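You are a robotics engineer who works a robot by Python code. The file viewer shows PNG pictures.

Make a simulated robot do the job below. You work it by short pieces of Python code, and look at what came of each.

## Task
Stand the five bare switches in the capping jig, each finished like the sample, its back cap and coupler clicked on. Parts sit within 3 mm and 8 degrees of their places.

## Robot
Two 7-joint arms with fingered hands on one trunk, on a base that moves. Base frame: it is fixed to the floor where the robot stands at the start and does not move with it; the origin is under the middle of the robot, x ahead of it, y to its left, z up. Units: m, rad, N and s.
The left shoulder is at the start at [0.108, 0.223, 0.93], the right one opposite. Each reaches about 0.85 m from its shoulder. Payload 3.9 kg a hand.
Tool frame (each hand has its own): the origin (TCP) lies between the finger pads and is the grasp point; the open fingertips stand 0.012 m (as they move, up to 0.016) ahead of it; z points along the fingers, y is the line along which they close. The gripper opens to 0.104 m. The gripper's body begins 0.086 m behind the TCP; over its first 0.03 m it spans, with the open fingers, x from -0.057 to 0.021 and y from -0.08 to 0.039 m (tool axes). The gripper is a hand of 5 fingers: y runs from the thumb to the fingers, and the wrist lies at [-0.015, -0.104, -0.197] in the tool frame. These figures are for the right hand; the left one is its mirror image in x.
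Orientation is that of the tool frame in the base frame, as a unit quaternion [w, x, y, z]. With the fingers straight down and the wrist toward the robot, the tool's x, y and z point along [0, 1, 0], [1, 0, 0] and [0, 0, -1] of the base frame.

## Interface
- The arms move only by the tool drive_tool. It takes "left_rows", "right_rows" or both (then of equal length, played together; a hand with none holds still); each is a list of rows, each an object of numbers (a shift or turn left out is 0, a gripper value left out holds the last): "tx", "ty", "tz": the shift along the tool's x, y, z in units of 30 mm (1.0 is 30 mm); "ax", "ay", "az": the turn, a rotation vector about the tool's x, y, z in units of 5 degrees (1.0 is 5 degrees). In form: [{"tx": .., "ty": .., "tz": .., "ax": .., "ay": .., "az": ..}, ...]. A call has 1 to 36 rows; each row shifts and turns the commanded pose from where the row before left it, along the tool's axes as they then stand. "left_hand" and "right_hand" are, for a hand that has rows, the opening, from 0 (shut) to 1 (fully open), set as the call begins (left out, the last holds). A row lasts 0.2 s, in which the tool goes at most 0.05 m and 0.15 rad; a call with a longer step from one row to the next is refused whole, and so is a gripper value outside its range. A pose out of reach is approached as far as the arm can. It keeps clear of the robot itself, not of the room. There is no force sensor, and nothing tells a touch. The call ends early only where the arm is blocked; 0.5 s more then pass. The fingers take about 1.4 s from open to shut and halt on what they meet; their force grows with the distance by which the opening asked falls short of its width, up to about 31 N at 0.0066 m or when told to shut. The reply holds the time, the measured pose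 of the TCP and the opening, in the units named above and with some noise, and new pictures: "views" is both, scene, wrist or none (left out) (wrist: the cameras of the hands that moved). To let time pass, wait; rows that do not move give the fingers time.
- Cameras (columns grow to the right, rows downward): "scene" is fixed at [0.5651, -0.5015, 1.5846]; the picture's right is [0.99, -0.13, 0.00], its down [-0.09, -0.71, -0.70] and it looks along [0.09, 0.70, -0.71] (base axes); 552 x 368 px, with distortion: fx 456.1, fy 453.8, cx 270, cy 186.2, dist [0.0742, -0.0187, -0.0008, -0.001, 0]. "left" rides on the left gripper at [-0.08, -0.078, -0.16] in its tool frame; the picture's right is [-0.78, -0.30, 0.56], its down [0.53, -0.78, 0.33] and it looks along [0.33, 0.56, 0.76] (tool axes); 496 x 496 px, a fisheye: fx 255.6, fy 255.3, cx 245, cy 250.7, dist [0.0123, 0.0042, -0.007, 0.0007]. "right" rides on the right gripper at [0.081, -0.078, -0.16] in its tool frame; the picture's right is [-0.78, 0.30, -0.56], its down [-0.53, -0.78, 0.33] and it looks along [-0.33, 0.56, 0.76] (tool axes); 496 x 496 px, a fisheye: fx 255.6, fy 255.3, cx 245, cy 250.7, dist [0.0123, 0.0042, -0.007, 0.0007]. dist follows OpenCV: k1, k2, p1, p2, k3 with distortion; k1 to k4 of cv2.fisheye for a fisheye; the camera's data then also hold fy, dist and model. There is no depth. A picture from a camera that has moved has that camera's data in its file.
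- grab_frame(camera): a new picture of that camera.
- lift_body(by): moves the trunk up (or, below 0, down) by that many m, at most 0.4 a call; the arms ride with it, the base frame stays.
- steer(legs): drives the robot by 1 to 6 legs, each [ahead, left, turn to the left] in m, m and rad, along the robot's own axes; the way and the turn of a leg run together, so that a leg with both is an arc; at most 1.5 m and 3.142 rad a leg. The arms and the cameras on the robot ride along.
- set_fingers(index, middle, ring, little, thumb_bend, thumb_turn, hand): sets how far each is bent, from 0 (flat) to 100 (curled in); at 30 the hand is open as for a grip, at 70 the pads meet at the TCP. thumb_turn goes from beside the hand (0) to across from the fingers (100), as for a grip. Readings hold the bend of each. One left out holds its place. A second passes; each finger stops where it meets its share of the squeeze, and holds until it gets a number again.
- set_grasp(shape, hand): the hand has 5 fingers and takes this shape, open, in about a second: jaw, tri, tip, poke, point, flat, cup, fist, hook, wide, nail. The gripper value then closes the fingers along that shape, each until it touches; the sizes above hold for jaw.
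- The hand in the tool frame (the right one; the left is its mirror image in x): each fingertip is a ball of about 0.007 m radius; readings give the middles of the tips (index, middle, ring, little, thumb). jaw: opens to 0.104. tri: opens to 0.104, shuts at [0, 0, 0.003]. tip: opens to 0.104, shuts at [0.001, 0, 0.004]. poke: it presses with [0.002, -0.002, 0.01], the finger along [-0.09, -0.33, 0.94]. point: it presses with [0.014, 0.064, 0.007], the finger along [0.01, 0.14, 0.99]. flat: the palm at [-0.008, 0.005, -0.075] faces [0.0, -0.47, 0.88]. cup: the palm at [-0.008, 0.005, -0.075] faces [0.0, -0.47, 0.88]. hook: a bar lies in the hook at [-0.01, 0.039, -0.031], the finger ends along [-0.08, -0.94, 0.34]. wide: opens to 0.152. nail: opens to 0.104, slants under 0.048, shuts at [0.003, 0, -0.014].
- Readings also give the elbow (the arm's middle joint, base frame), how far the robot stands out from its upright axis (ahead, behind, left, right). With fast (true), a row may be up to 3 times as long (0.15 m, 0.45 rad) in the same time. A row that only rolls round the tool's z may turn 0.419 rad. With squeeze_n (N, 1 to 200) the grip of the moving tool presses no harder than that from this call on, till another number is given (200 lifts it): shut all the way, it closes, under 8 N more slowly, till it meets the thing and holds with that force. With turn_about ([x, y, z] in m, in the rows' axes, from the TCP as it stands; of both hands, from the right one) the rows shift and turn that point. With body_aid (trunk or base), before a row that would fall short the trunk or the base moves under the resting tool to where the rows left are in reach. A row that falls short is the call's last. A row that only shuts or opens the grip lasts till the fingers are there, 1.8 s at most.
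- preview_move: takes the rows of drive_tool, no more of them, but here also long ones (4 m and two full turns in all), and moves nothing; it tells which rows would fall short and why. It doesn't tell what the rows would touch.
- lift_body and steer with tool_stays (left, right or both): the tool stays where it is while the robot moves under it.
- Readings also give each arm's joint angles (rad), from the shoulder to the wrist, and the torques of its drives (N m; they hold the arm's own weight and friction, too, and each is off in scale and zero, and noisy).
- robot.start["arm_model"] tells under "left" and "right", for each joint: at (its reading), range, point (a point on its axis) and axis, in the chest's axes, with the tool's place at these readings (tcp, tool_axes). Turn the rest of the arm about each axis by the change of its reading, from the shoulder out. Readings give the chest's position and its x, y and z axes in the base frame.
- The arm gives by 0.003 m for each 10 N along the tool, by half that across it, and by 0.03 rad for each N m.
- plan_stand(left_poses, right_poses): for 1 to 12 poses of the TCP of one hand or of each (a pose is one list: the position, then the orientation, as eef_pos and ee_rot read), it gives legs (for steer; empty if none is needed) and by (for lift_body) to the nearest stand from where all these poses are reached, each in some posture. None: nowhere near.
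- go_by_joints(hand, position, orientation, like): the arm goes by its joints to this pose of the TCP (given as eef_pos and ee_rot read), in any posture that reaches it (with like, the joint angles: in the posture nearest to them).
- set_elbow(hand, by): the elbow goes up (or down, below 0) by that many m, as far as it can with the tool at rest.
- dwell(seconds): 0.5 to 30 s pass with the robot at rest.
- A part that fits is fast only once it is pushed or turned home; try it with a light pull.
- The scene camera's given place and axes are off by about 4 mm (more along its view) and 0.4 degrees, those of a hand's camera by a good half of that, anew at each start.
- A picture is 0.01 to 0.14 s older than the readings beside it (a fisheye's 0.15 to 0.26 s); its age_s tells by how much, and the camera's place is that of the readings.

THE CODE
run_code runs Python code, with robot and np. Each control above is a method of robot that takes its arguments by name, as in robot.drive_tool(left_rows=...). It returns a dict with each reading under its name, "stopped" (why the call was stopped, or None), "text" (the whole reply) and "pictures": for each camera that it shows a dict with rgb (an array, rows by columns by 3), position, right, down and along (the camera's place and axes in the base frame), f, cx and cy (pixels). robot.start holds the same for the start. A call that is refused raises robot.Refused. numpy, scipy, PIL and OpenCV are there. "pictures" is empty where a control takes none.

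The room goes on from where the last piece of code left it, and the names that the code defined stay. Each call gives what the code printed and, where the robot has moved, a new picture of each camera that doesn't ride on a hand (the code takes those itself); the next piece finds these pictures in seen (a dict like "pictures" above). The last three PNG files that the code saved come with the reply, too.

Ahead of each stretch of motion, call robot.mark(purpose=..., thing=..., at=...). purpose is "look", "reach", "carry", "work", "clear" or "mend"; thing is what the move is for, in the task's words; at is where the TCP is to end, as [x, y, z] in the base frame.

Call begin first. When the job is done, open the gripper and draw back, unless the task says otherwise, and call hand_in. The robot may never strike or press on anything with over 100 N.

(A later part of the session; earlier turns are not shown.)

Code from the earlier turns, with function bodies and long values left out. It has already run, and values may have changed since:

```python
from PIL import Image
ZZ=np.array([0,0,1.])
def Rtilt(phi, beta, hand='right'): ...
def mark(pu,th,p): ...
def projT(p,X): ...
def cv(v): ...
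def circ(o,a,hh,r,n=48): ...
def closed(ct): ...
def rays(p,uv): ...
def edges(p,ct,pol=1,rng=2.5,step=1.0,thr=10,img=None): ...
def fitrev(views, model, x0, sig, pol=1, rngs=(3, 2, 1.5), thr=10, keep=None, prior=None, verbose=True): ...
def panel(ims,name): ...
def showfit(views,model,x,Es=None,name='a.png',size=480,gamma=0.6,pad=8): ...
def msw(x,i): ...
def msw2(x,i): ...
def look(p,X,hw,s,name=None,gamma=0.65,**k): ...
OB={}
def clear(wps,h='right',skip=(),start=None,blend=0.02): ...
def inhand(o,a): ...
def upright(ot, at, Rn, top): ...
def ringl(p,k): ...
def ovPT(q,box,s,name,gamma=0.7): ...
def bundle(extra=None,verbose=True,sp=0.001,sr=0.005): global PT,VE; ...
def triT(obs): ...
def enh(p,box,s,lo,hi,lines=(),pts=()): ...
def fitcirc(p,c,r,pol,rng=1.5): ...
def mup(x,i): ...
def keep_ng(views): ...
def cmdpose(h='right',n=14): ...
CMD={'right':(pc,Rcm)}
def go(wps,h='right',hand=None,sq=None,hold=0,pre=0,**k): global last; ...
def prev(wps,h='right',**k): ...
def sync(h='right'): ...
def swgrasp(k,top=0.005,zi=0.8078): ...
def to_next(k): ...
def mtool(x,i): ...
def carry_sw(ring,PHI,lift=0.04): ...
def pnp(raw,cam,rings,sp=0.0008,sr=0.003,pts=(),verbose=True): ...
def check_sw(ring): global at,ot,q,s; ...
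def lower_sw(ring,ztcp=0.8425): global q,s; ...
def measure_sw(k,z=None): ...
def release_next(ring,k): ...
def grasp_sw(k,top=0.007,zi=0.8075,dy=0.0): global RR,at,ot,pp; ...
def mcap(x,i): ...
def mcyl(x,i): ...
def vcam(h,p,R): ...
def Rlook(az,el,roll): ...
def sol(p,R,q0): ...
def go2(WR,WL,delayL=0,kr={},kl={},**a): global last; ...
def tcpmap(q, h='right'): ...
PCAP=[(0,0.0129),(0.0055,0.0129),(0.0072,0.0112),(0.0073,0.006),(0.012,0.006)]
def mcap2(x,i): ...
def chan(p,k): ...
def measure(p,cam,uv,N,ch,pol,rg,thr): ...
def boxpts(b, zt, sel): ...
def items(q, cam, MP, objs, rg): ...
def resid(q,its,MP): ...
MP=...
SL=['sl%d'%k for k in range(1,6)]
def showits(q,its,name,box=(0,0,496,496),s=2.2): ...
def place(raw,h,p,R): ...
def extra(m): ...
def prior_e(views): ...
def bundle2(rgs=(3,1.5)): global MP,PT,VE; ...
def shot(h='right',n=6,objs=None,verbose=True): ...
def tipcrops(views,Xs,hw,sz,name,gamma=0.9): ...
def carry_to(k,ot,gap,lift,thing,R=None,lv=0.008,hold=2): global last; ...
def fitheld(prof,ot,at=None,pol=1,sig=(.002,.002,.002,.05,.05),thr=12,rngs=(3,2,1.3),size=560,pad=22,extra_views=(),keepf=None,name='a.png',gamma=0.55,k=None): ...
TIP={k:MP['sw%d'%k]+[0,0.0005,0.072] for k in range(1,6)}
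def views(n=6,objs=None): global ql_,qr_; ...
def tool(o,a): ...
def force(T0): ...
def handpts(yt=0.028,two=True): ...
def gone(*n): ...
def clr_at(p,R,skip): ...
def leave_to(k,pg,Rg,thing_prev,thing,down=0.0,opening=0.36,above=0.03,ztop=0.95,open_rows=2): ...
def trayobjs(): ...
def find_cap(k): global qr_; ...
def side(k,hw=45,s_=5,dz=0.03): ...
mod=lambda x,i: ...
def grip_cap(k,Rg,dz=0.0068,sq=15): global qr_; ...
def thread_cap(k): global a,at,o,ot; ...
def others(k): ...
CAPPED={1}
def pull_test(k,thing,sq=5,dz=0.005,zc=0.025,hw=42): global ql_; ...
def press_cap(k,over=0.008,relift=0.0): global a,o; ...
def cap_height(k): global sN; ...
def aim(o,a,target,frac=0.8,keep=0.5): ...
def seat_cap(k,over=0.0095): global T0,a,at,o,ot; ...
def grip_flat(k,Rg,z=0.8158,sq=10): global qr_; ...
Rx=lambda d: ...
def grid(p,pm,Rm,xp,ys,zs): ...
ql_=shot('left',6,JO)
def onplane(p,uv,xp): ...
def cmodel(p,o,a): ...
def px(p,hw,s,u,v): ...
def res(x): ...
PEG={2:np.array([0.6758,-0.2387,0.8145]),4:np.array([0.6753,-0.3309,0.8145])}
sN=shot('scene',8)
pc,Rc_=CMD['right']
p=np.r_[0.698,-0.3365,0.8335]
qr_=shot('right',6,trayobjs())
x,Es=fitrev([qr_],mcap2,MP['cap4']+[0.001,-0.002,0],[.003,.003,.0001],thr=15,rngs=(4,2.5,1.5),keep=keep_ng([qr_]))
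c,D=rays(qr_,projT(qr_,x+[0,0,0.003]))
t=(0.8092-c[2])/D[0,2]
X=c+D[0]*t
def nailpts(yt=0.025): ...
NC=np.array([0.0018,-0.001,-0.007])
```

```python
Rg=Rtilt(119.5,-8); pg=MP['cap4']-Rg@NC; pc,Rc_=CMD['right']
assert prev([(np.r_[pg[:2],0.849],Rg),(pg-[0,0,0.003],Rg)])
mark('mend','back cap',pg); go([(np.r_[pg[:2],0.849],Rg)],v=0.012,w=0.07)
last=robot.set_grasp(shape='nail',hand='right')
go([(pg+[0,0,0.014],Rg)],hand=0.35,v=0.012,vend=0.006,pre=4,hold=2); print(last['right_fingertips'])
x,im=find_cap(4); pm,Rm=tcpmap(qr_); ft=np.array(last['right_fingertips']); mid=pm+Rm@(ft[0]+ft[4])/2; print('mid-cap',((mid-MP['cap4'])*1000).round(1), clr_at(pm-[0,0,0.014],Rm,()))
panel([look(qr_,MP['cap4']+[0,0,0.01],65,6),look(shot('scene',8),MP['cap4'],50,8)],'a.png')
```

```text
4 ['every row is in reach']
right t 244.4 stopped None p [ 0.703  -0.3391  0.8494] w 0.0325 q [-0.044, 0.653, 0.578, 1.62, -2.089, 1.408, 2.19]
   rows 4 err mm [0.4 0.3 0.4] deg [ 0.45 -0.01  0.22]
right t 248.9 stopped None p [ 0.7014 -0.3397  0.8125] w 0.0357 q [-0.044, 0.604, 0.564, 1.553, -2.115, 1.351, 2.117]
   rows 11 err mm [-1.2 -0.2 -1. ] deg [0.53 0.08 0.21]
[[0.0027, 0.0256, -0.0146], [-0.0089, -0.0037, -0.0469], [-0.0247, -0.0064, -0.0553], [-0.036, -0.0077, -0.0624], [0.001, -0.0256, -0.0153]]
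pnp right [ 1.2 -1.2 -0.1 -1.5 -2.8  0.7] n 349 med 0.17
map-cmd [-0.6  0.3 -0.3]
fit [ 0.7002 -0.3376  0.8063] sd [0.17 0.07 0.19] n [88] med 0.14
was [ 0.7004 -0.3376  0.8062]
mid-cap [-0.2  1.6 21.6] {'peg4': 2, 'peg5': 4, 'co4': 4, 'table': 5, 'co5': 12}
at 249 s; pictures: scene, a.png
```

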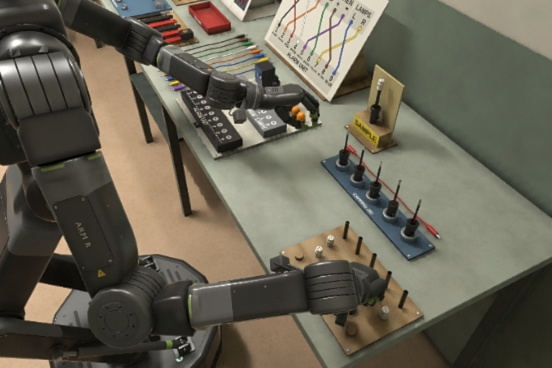

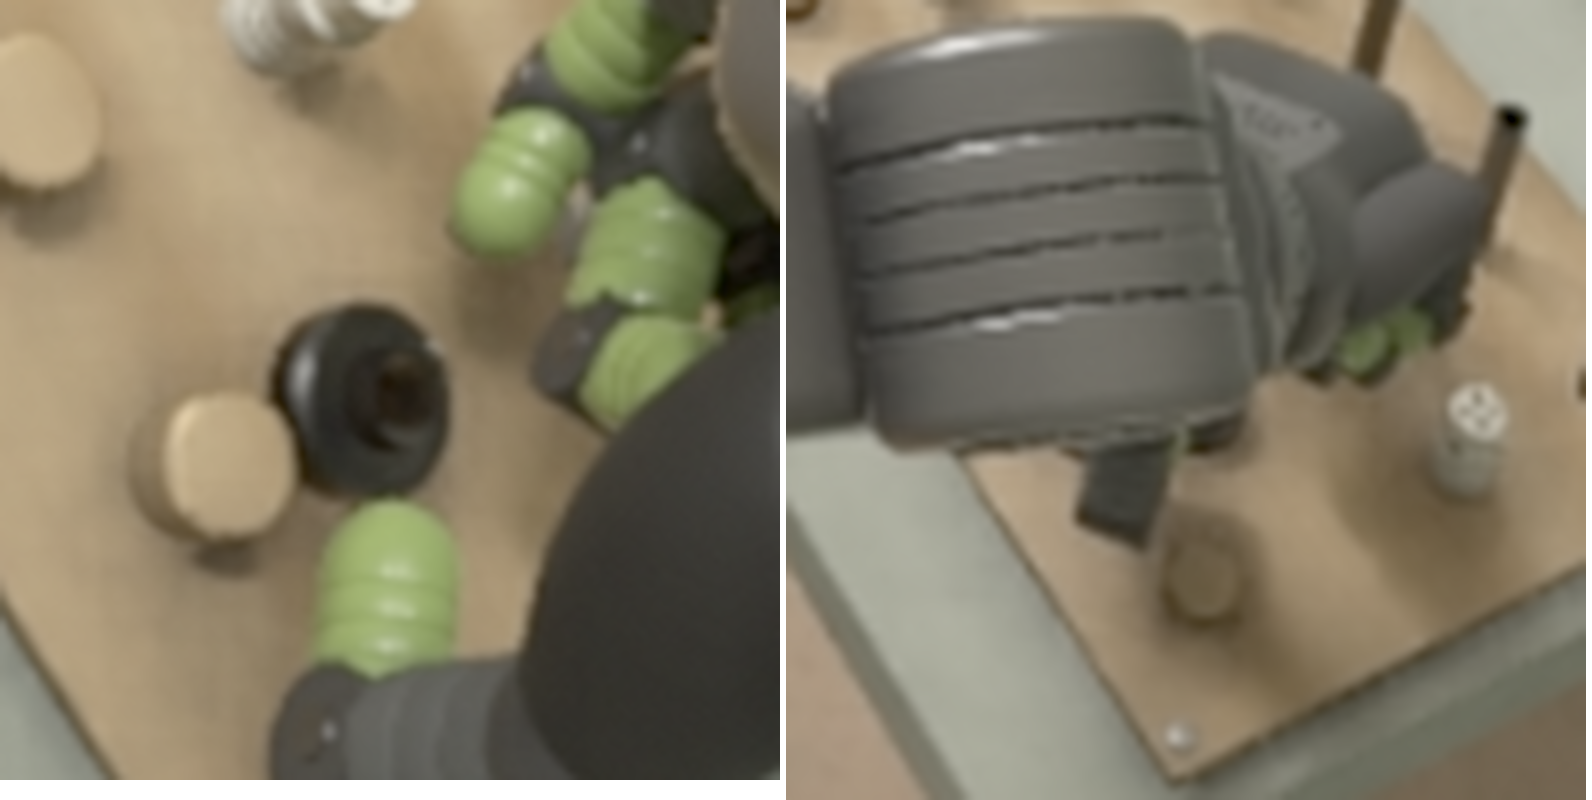

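```python
pc,Rc_=CMD['right']; p=pc+[0.0,-0.0012,-0.0160]; T0=np.array(last['right_joint torques'])
go([(p,Rc_)],v=0.006,vend=0.003); print(force(T0),last['right_fingertips'])
qr_=shot('right',4,trayobjs()); pm,Rm=tcpmap(qr_); ft=np.array(last['right_fingertips']); mid=pm+Rm@(ft[0]+ft[4])/2; print('mid-cap',((mid-MP['cap4'])*1000).round(1))
i0=look(qr_,MP['cap4']+[0,0,0.005],50,6)
if (mid-MP['cap4'])[2]<0.0105:
    go([],hand=0.0,sq=5,hold=2); print(force(T0),last['right_fingertips'])
    qr_=shot('right',4,trayobjs()); pm,Rm=tcpmap(qr_)
panel([i0,look(qr_,MP['cap4']+[0,0,0.005],50,6),look(shot('scene',8),MP['cap4'],50,6)],'a.png')
```

```text
right t 250.0 stopped None p [ 0.7036 -0.3417  0.8002] w 0.036 q [-0.04, 0.595, 0.553, 1.515, -2.115, 1.321, 2.084]
   rows 5 err mm [ 1.  -1.   2.7] deg [0.61 0.01 0.22]
[-0.9  0.7  3.7] [[0.0027, 0.0256, -0.0146], [-0.0089, -0.0037, -0.0469], [-0.0247, -0.0064, -0.0553], [-0.036, -0.0077, -0.0624], [0.001, -0.0256, -0.0153]]
pnp right [ 0.1 -1.6 -1.4 -2.5 -3.4 -0.9] n 360 med 0.19
mid-cap [0.4 0.5 9.6]
right t 251.7 stopped None p [ 0.7043 -0.3416  0.8   ] w 0.0216 q [-0.04, 0.593, 0.552, 1.517, -2.121, 1.316, 2.086]
   rows 2 err mm [ 1.7 -0.9  2.5] deg [ 0.22 -0.12  0.07]
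[ 1.1 -0.7  4. ] [[0.0027, 0.0179, -0.0134], [-0.0089, -0.0042, -0.0543], [-0.0249, -0.0064, -0.0605], [-0.0361, -0.008, -0.0676], [0.0019, -0.0193, -0.0148]]
pnp right [ 0.1 -0.5 -0.2 -1.1 -1.4 -0.1] n 356 med 0.17
at 252 s; pictures: scene, a.png
```

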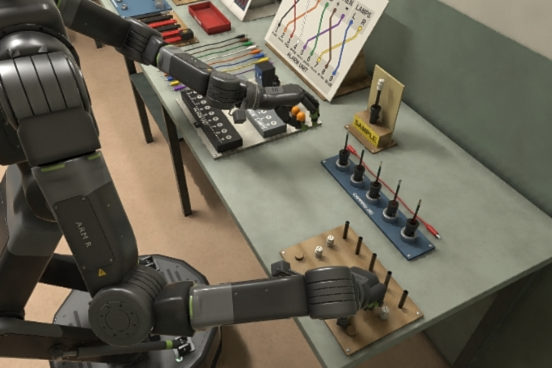

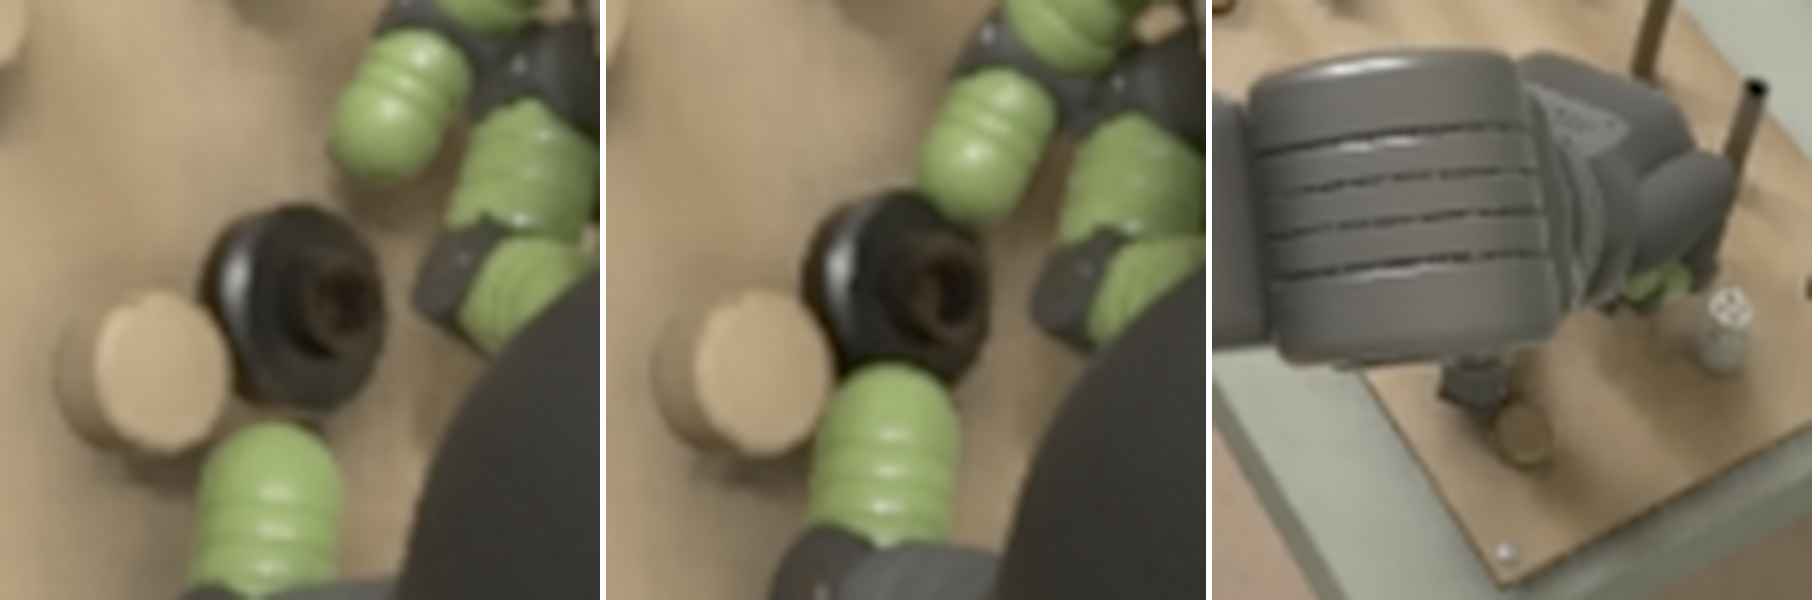

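```python
pc,Rc_=CMD['right']; mark('carry','back cap',np.r_[PEG[4][:2],0.805])
go([(pc+[0,0,0.019],Rc_)],v=0.008,hold=1); print(last['right_fingertips'])
qr_=shot('right',6,trayobjs()); pm,Rm=tcpmap(qr_); ft=np.array(last['right_fingertips']); mid=pm+Rm@(ft[0]+ft[4])/2
x,Es=fitrev([qr_],mod,[*(mid-[0,0,0.0085]),0,0],[.002,.002,.001,.1,.1],thr=12,rngs=(3,2,1.5),keep=keep_ng([qr_])); print(mid,x)
panel([showfit([qr_],mod,x,Es,None,size=520,pad=25)[0],look(qr_,mid,40,7,lines=cmodel(qr_,x[:3],np.r_[x[3:],1]),gamma=0.45)],'a.png')
```

```text
right t 253.0 stopped None p [ 0.7016 -0.34    0.8162] w 0.0207 q [-0.047, 0.611, 0.564, 1.559, -2.115, 1.349, 2.121]
   rows 5 err mm [-1.   0.7 -0.3] deg [0.11 0.12 0.16]
[[0.0026, 0.0164, -0.0132], [-0.0087, -0.0036, -0.0575], [-0.0249, -0.0059, -0.0643], [-0.037, -0.006, -0.0691], [0.0029, -0.0191, -0.0153]]
pnp right [ 1.3  0.6  0.5 -1.1 -0.5  1. ] n 352 med 0.17
fit [ 0.6992 -0.3361  0.8218 -0.0508 -0.0035] sd [ 0.41  0.17  0.48 12.27 14.67] n [76] med 0.09
[ 0.6988 -0.3378  0.8302] [ 0.6992 -0.3361  0.8218 -0.0508 -0.0035]
at 253 s; pictures: scene, a.png
```

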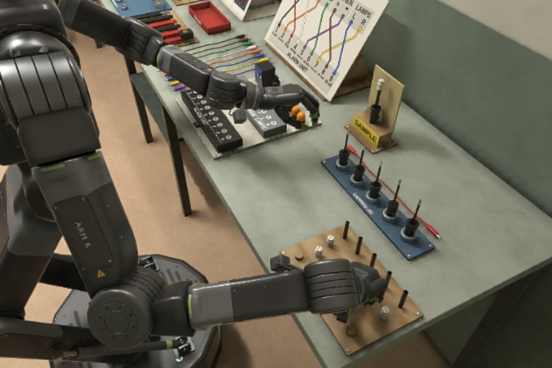

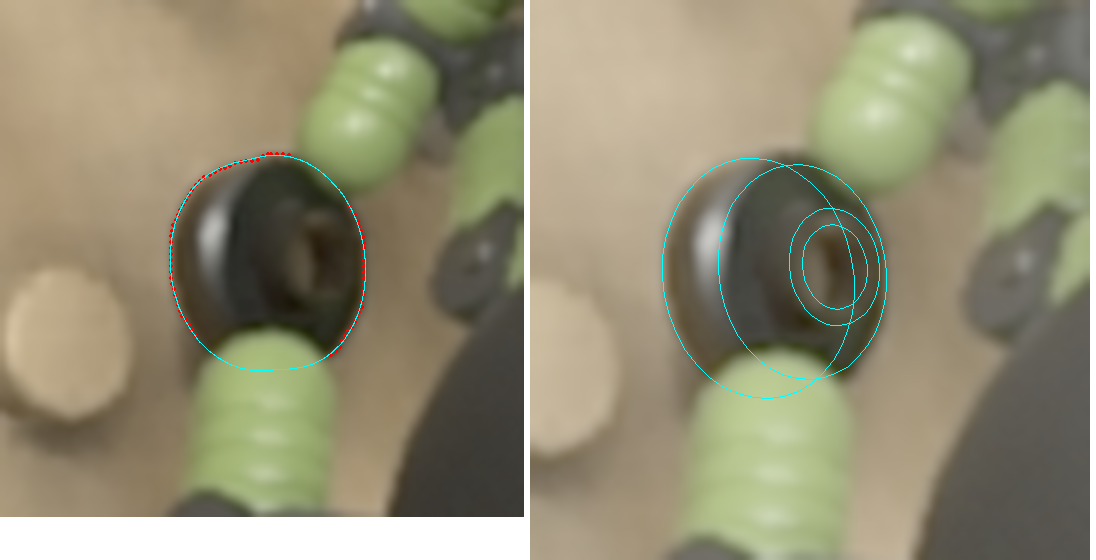

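```python
ot=Rm.T@(x[:3]-pm); print(ot); HP=nailpts(0.018)
R=Rtilt(111,-7); p1=PEG[4]+[0,0,0.0045]-R@ot
W=[(p1+[0,0,0.003],R),(p1,R)]; print(clear(W+[(p1-[0,0,0.008],R)],skip=('peg4',),blend=0.003))
go(W,v=0.009,w=0.05,vend=0.004,blend=0.003,hold=2); print(last['right_fingertips'])
qr_=shot('right',6,trayobjs()); pm,Rm=tcpmap(qr_); o_=pm+Rm@ot; print('to peg',((o_-PEG[4])*1000).round(1))
look(qr_,o_,40,7,'a.png',lines=cmodel(qr_,o_,ZZ)+[closed(projT(qr_,circ(PEG[4],ZZ,0,0.0085,40)))],gamma=0.45)
```

```text
[ 0.0051 -0.0002 -0.0062]
{'table': 11, 'co3': 11, 'peg5': 14, 'co4': 19, 'co5': 27}
right t 254.7 stopped None p [ 0.6789 -0.3361  0.8147] w 0.0207 q [-0.133, 0.546, 0.63, 1.677, -2.187, 1.33, 2.269]
   rows 8 err mm [1.4 0.2 1.2] deg [ 0.15 -0.05  0.16]
[[0.0026, 0.0164, -0.0132], [-0.0087, -0.0036, -0.0575], [-0.0249, -0.0059, -0.0643], [-0.037, -0.006, -0.0691], [0.0029, -0.0191, -0.0153]]
pnp right [ 0.3  0.6 -0.6 -0.9 -2.8  1. ] n 327 med 0.15
to peg [ 0.4 -0.2  5.8]
at 255 s; pictures: scene, a.png
```

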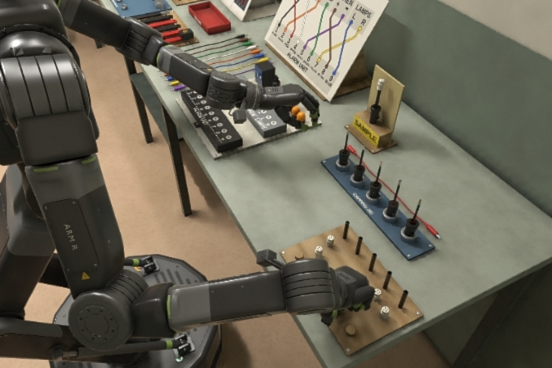

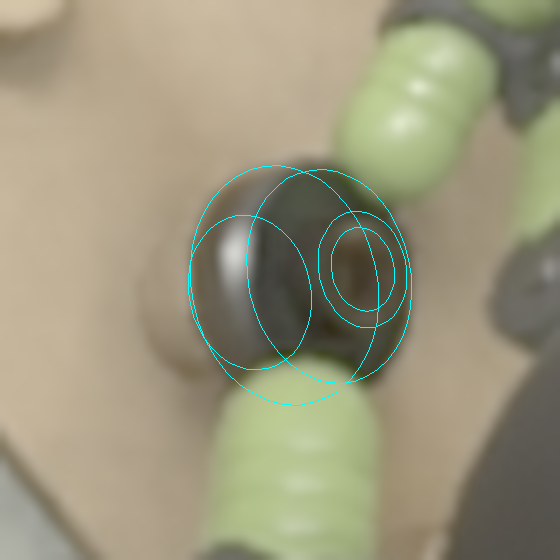

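```python
pc,Rc_=CMD['right']; p=pc+[-0.0004,0.0002,-0.0092]
go([(p,Rc_)],v=0.005,vend=0.003); go([],hand=0.31,hold=1)
MP['cap4']=np.r_[PEG[4][:2],0.8106]; Rg=Rtilt(124,0); pg=MP['cap4']+[-0.0008,0,0.0062]
mark('reach','back cap',pg); go([(p+[0,0,0.016],Rc_),(np.r_[pg[:2],0.849],Rg)],v=0.016,w=0.1,blend=0.005)
last=robot.set_grasp(shape='tri',hand='right'); HP=handpts(0.025)
go([(pg+[0,0,0.016],Rg)],hand=0.34,v=0.01,pre=3,hold=2); print(last['right_fingertips'])
x,im=find_cap(4); im.save('a.png'); print(clr_at(pg,Rg,('peg4',)))
```

```text
right t 255.7 stopped None p [ 0.6783 -0.3365  0.8064] w 0.0207 q [-0.136, 0.538, 0.627, 1.662, -2.189, 1.311, 2.251]
   rows 4 err mm [ 1.2 -0.4  2.1] deg [-0.01 -0.06  0.  ]
right t 257.2 stopped None p [ 0.6772 -0.3371  0.8054] w 0.0321 q [-0.136, 0.536, 0.627, 1.66, -2.189, 1.311, 2.251]
   rows 1 err mm [ 0.  -1.   1.1] deg [ 0.31 -0.05  0.16]
right t 258.8 stopped None p [ 0.6742 -0.3322  0.8511] w 0.0321 q [-0.059, 0.688, 0.611, 1.567, -1.957, 1.536, 2.154]
   rows 5 err mm [-0.3 -1.3  2.1] deg [0.21 0.27 0.02]
right t 262.5 stopped None p [ 0.677  -0.3315  0.8318] w 0.0354 q [-0.063, 0.67, 0.595, 1.536, -1.967, 1.503, 2.122]
   rows 7 err mm [ 2.5 -0.6 -1. ] deg [0.21 0.27 0.02]
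[[0.0079, 0.0243, 0.0038], [-0.0087, 0.0235, 0.0041], [-0.025, -0.0061, -0.0547], [-0.0368, -0.0075, -0.0617], [-0.0001, -0.0249, 0.0036]]
pnp right [ 0.9  0.5 -3.1 -0.5 -1.3  2.5] n 282 med 0.17
map-cmd [ 0.6 -1.5  1.5]
fit [ 0.6753 -0.3319  0.8107] sd [0.1  0.06 0.12] n [67] med 0.11
was [ 0.6753 -0.3309  0.8106]
{'table': 5, 'co3': 9, 'peg3': 12, 'peg5': 21, 'co5': 31}
at 263 s; pictures: scene, a.png
```

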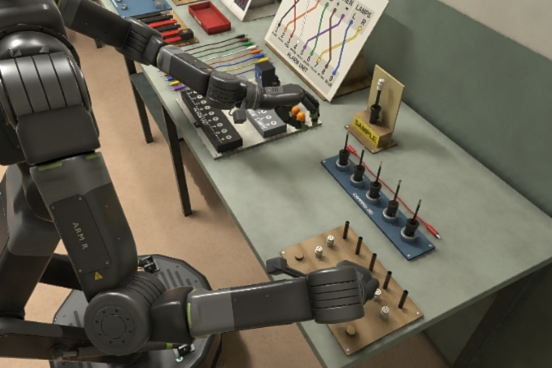

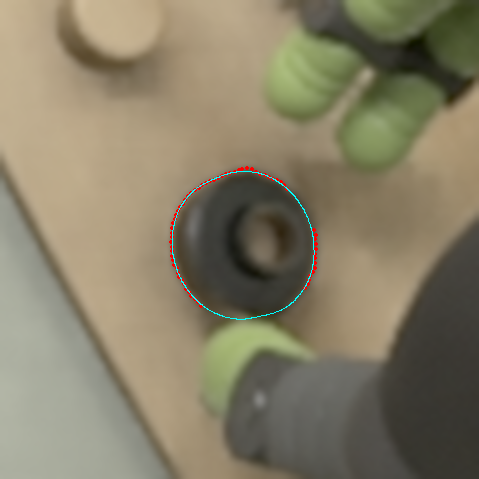

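```python
MP['cap4']=x+[-0.0008,0.0008,0]
ot=grip_cap(4,Rg,dz=0.0060)
```

```text
right t 263.8 stopped None p [ 0.6765 -0.3319  0.8178] w 0.0354 q [-0.065, 0.656, 0.581, 1.506, -1.974, 1.473, 2.091]
   rows 4 err mm [ 1.6 -1.1  1.1] deg [ 0.25 -0.05  0.02]
right t 264.9 stopped None p [ 0.6747 -0.3325  0.8183] w 0.0192 q [-0.065, 0.66, 0.579, 1.508, -1.976, 1.477, 2.096]
   rows 3 err mm [-0.2 -1.7  1.6] deg [0.12 0.34 0.02]
[[0.0091, 0.0154, 0.0041], [-0.009, 0.0164, 0.0041], [-0.025, -0.0061, -0.0547], [-0.0368, -0.0075, -0.0617], [-0.0002, -0.0211, 0.0029]]
pnp right [ 0.7 -0.6 -0.5 -0.2 -1.1  1.6] n 298 med 0.17
fit [ 0.6736 -0.3321  0.8122] sd [0.37 0.11 0.61] n [50] med 0.14
in tool [ 0.0008 -0.0009  0.007 ]
at 265 s; pictures: scene, b.png
```

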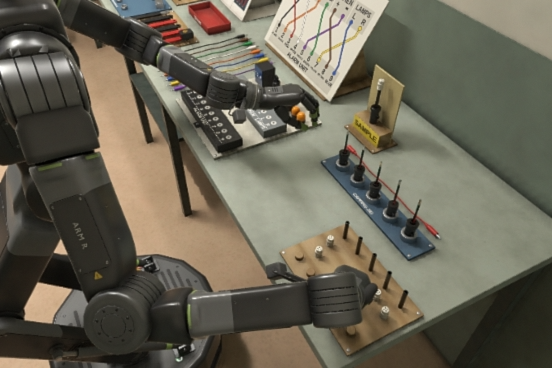

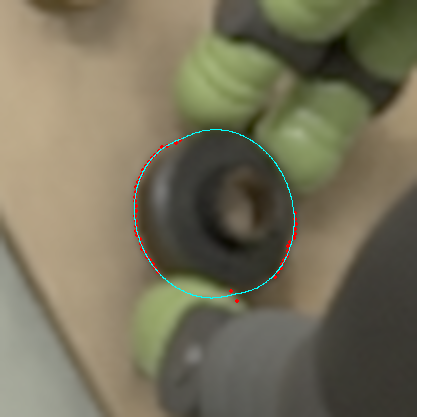

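```python
HP=handpts(0.019); ot=np.array([0.0,-0.001,0.007])
carry_to(4,ot+Rtilt(135,0).T@[0.0015,0.001,0],0.004,0.018,'back cap')
views(); o,a=fitheld(PCAP,ot,k=4)
```

```text
{'w4': 11, 'peg4': 12, 'co3': 17, 'peg3': 19, 'table': 23}
12 ['every row is in reach']
right t 269.2 stopped None p [ 0.9073 -0.1948  0.9375] w 0.018 q [0.843, 0.574, -0.096, 1.077, -2.131, 1.531, 2.251]
err [ 1.  -0.9  0.1] [[0.0091, 0.0154, 0.0041], [-0.0087, 0.0139, 0.0031], [-0.0249, -0.0036, -0.0654], [-0.0368, -0.0056, -0.071], [-0.0003, -0.0174, 0.003]]
pnp right [ 0.3 -0.5 -0.1  1.6 -0.4  2.2] n 186 med 0.2
pnp left [-0.4  0.4  0.  -3.1 -1.2 -0.2] n 122 med 0.1
fit [ 0.9073 -0.1931  0.931   0.0025  0.0442] sd [ 0.13  0.07  0.14  9.96 13.3 ] n [49, 30] med 0.15
in tool [0.0009 0.0005 0.0068] [ 0.0342  0.0383 -0.9987] tilt deg [0.1 2.5] ('to tip mm', array([0.1, 0.4, 4.6]))
at 269 s; pictures: scene, a.png
```

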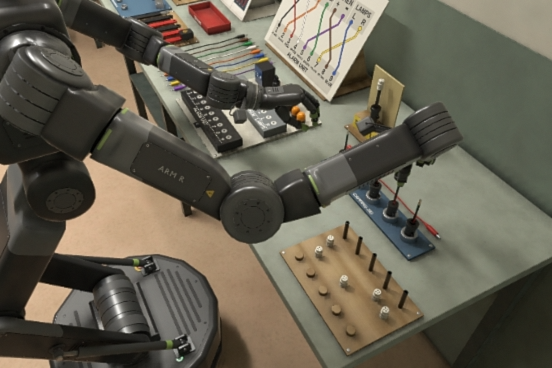

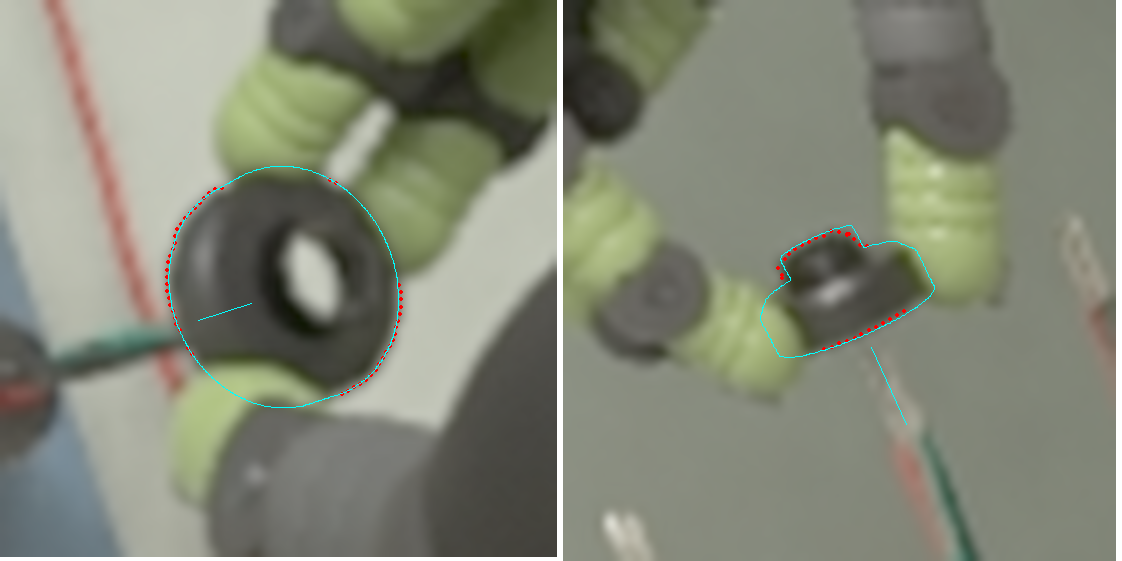

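```python
thread_cap(4)
```

```text
right t 271.1 stopped None p [ 0.9061 -0.1941  0.9119] w 0.018 q [0.81, 0.553, -0.056, 1.025, -2.126, 1.497, 2.194]
   rows 9 err mm [0.  0.6 1.2] deg [0.23 0.03 0.31]
pnp right [-0.3  0.3  0.3 -0.1 -1.1  3.6] n 171 med 0.18
pnp left [-0.4  0.4  0.  -3.1 -1.2  0. ] n 123 med 0.1
fit [ 0.9052 -0.1928  0.9048 -0.0019  0.0301] sd [ 0.17  0.09  0.18 16.15 16.12] n [47, 22] med 0.11
in tool [0.001  0.0003 0.0065] [ 0.0522  0.0493 -0.9974] tilt deg [-0.1  1.7] ('to tip mm', array([ -2. ,   0.7, -21.6]))
map-cmd [-0.4  0.7  0.5]
at 271 s; pictures: scene, a.png
```

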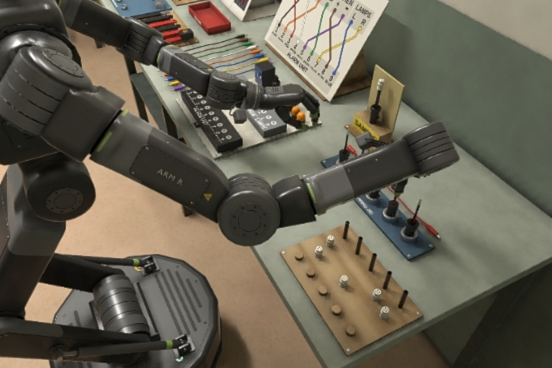

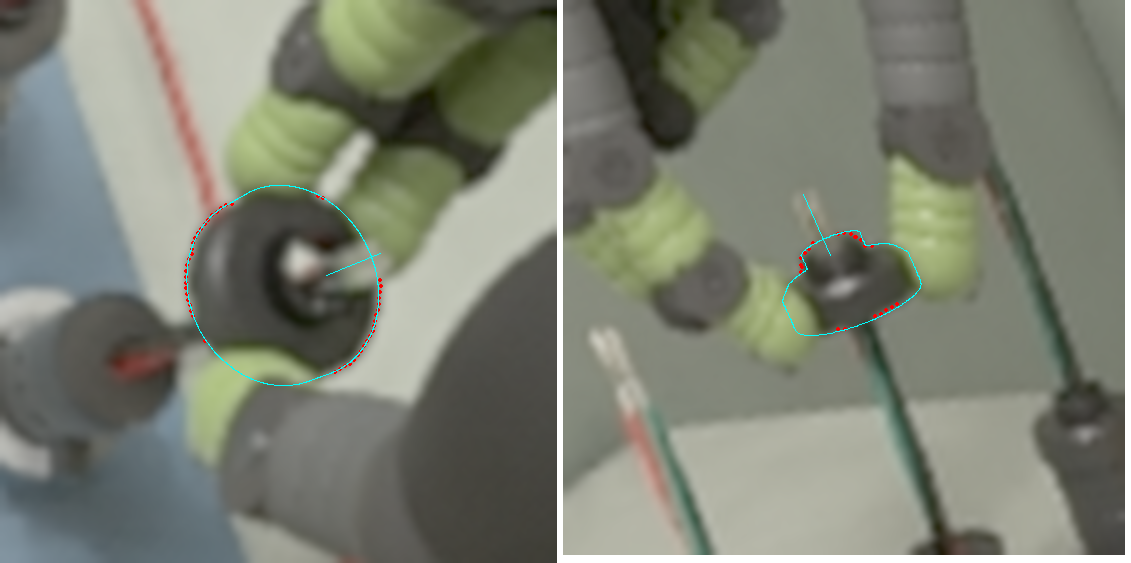

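```python
print(seat_cap(4,0.0115))
```

```text
right t 272.8 stopped None p [ 0.907  -0.1961  0.8621] w 0.018 q [0.778, 0.531, -0.061, 0.916, -2.114, 1.4, 2.098]
   rows 8 err mm [-0.2 -0.4 -0.2] deg [ 0.04 -0.04  0.18]
pnp right [-0.3 -0.2  0.5  1.3 -0.8 -0.4] n 102 med 0.09
pnp left [-0.4  0.3  0.3 -4.2 -1.5 -0. ] n 101 med 0.1
to switch [-0.5 -0.1  0.8]
right t 274.7 stopped None p [ 0.9079 -0.195   0.8532] w 0.0188 q [0.782, 0.524, -0.065, 0.876, -2.108, 1.37, 2.066]
   rows 9 err mm [0.4 0.7 8.2] deg [ 0.21 -0.42  0.17]
F [-1.3 -0.1 11.8] [[0.0082, 0.0156, 0.0026], [-0.0076, 0.0147, 0.0028], [-0.0249, -0.0036, -0.0654], [-0.0368, -0.0056, -0.071], [0.0008, -0.0169, 0.0026]]
pnp right [ 0.5 -0.2  0.4  0.9  1.1 -0.8] n 101 med 0.1
pnp left [ 0.   0.1  0.5 -2.5 -0.5 -0.2] n 102 med 0.1
fit [ 0.9075 -0.1937  0.8498  0.0673 -0.0022] sd [ 0.24  0.1   0.27 22.75 22.99] n [25, 15] med 0.14
in tool [ 0.0017 -0.0003  0.0037] [-0.0182  0.0908 -0.9957] tilt deg [ 3.8 -0.1] 
cap-switch [ 0.3  0.4 -4.7]
0.008173395372886527
at 275 s; pictures: scene, a.png
```

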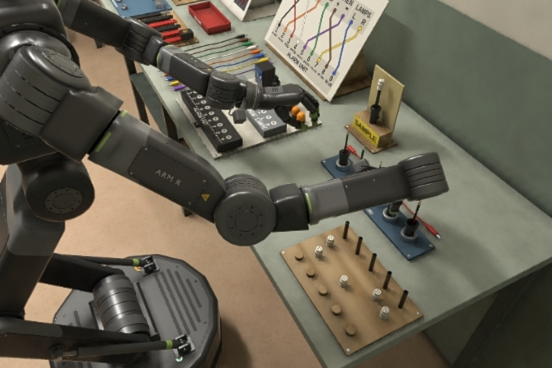

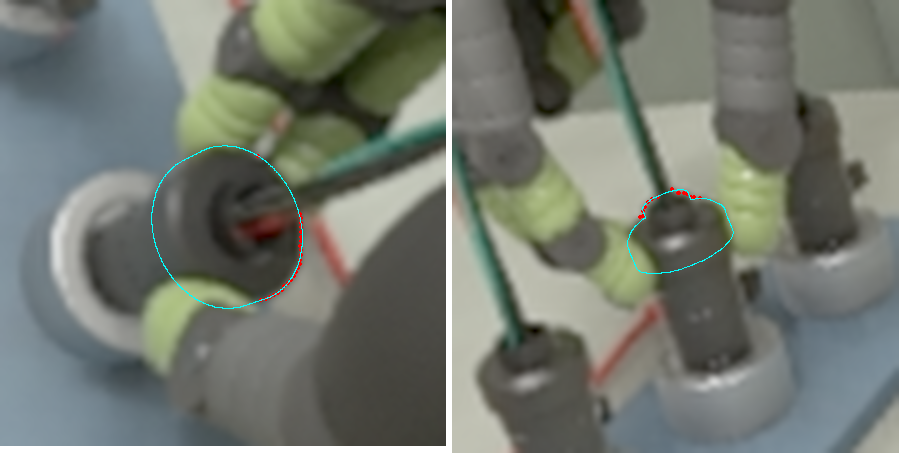

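```python
pull_test(4,'back cap',dz=0.008)
```

```text
right t 276.4 stopped None p [ 0.9087 -0.198   0.8614] w 0.0191 q [0.78, 0.534, -0.068, 0.909, -2.107, 1.393, 2.094]
   rows 8 err mm [ 1.2 -2.4  0.2] deg [ 0.04 -0.04  0.18]
pnp left [ 0.2 -0.2  0.7 -0.8 -0.1 -0.1] n 102 med 0.1
at 276 s; pictures: scene, b.png
```

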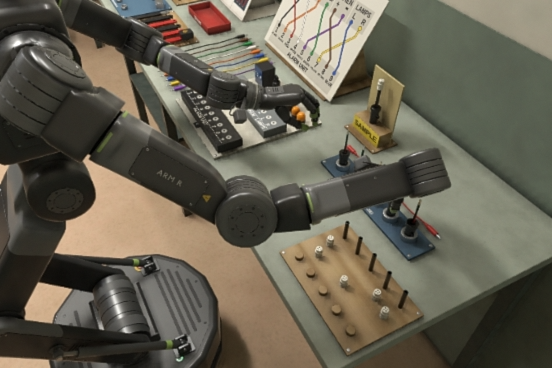

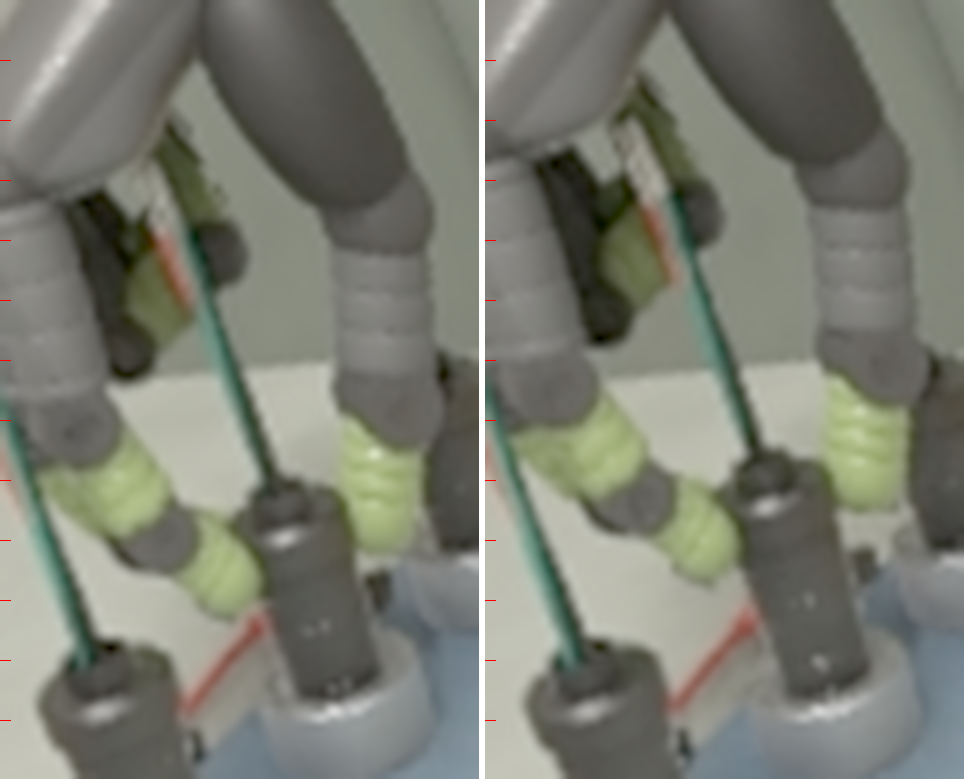

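```python
CAPPED.add(4); JO=others(0); HP=handpts(0.024)
pc,Rc_=CMD['right']; mark('work','back cap',pc-[0,0,0.0065]); go([(pc-[0.0005,-0.001,0.0065],Rc_)],nmin=2); pc=CMD['right'][0]
Rg=Rtilt(148,0); pg=np.r_[MP['sl1'][:2],0.855]
W=[(np.r_[pc[:2],0.948],Rc_),(np.r_[pc[:2]*0.5+pg[:2]*0.5,0.942],Rtilt(142,0)),(pg+[0,0,0.032],Rg)]
print(clear(W[1:],start=W[0],blend=0.01)); assert prev(W+[(pg,Rg)])
mark('clear','back cap',W[0][0]); go([],hand=0.33,hold=2)
mark('reach','sleeve',pg); go(W,v=0.035,vend=0.016,blend=0.01)
last=robot.set_grasp(shape='tip',hand='right'); print(last['right_fingertips'])
views(8); sN=shot('scene',10)
panel([Image.fromarray(np.clip(q['rgb'],0,255).astype(np.uint8)).resize((868,868),Image.LANCZOS) for q in (qr_,ql_)],'a.png')
```

```text
right t 277.1 stopped None p [ 0.9079 -0.1954  0.8563] w 0.0194 q [0.775, 0.531, -0.07, 0.902, -2.105, 1.382, 2.087]
   rows 2 err mm [ 0.9 -0.7  1.6] deg [ 0.14 -0.1   0.06]
{'w4': 9, 'sl1': 25, 'sl2': 26, 'w3': 32, 'w5': 38}
8 ['every row is in reach']
right t 278.8 stopped None p [ 0.9081 -0.1957  0.8559] w 0.0341 q [0.777, 0.529, -0.07, 0.899, -2.107, 1.382, 2.086]
   rows 2 err mm [ 1.1 -1.   1.2] deg [ 0.04 -0.04  0.18]
right t 281.0 stopped None p [ 0.786  -0.1932  0.8869] w 0.0341 q [0.4, 0.663, 0.094, 1.489, -1.953, 1.62, 2.14]
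   rows 9 err mm [-2.2  0.4 -0.1] deg [ 0.16 -0.2  -0.27]
[[0.0012, 0.0584, 0.002], [-0.0089, -0.0042, -0.042], [-0.0248, -0.0079, -0.0544], [-0.0368, -0.0077, -0.0619], [0.0, -0.0578, 0.0023]]
pnp right [ 0.  -0.5  1.1  0.1  0.   0.4] n 139 med 0.1
pnp left [ 0.2 -0.1  0.5 -0.9  0.  -0.4] n 99 med 0.12
at 284 s; pictures: scene, a.png
```

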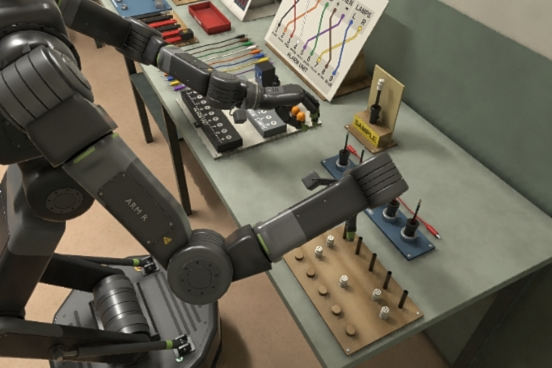

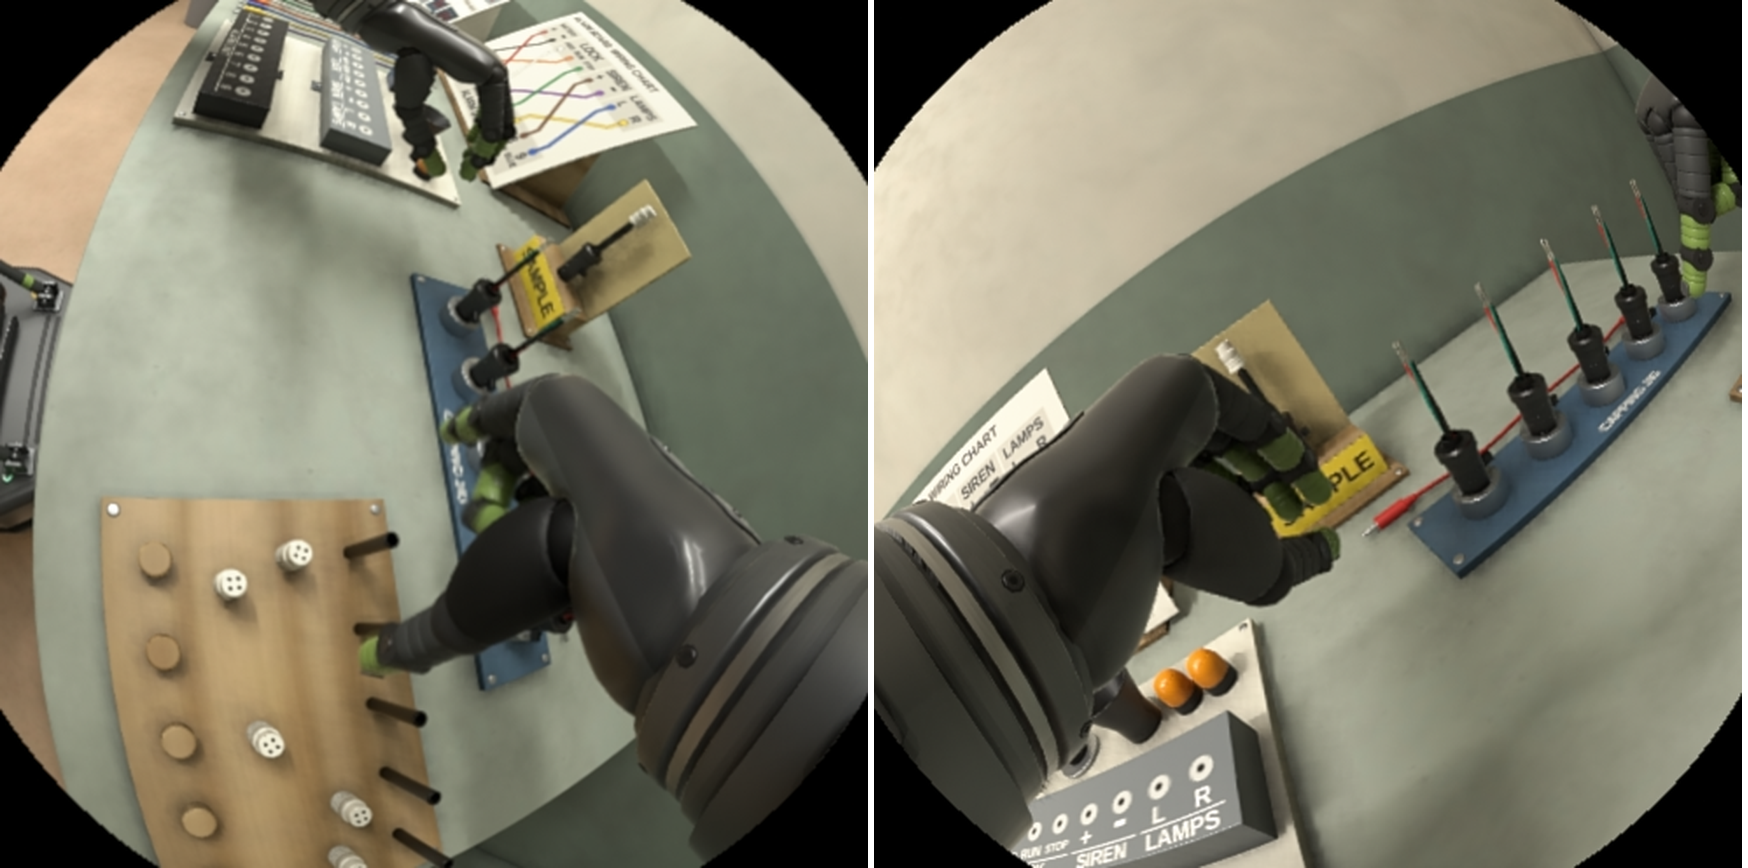

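```python
qr_=shot('right',16,['jig','tray']+[n for n in SL if n in OB]); ql_=shot('left',16,JO)
panel([look(qr_,[1.044,0.065,0.915],32,11,gamma=0.6),look(ql_,[1.044,0.065,0.945],28,12,gamma=0.6)],'a.png')
panel([look(ql_,MP['sw%d'%k]+[0,0,0.062],14,14,gamma=0.8,lines=[projT(ql_,[TIP[k],TIP[k]-[0,0,0.02]])]) for k in (1,2,3,4)],'b.png')
panel([look(qr_,PT['co%d'%k]-[0,0,0.01],16,12,gamma=1.3) for k in (1,2,3,4)],'c.png')
```

```text
pnp right [ 0.2 -0.5  1.  -0.5 -0.3  1.2] n 294 med 0.18
pnp left [ 0.2 -0.1  0.5 -0.9  0.  -0.3] n 99 med 0.12
at 289 s; pictures: a.png, b.png, c.png
```

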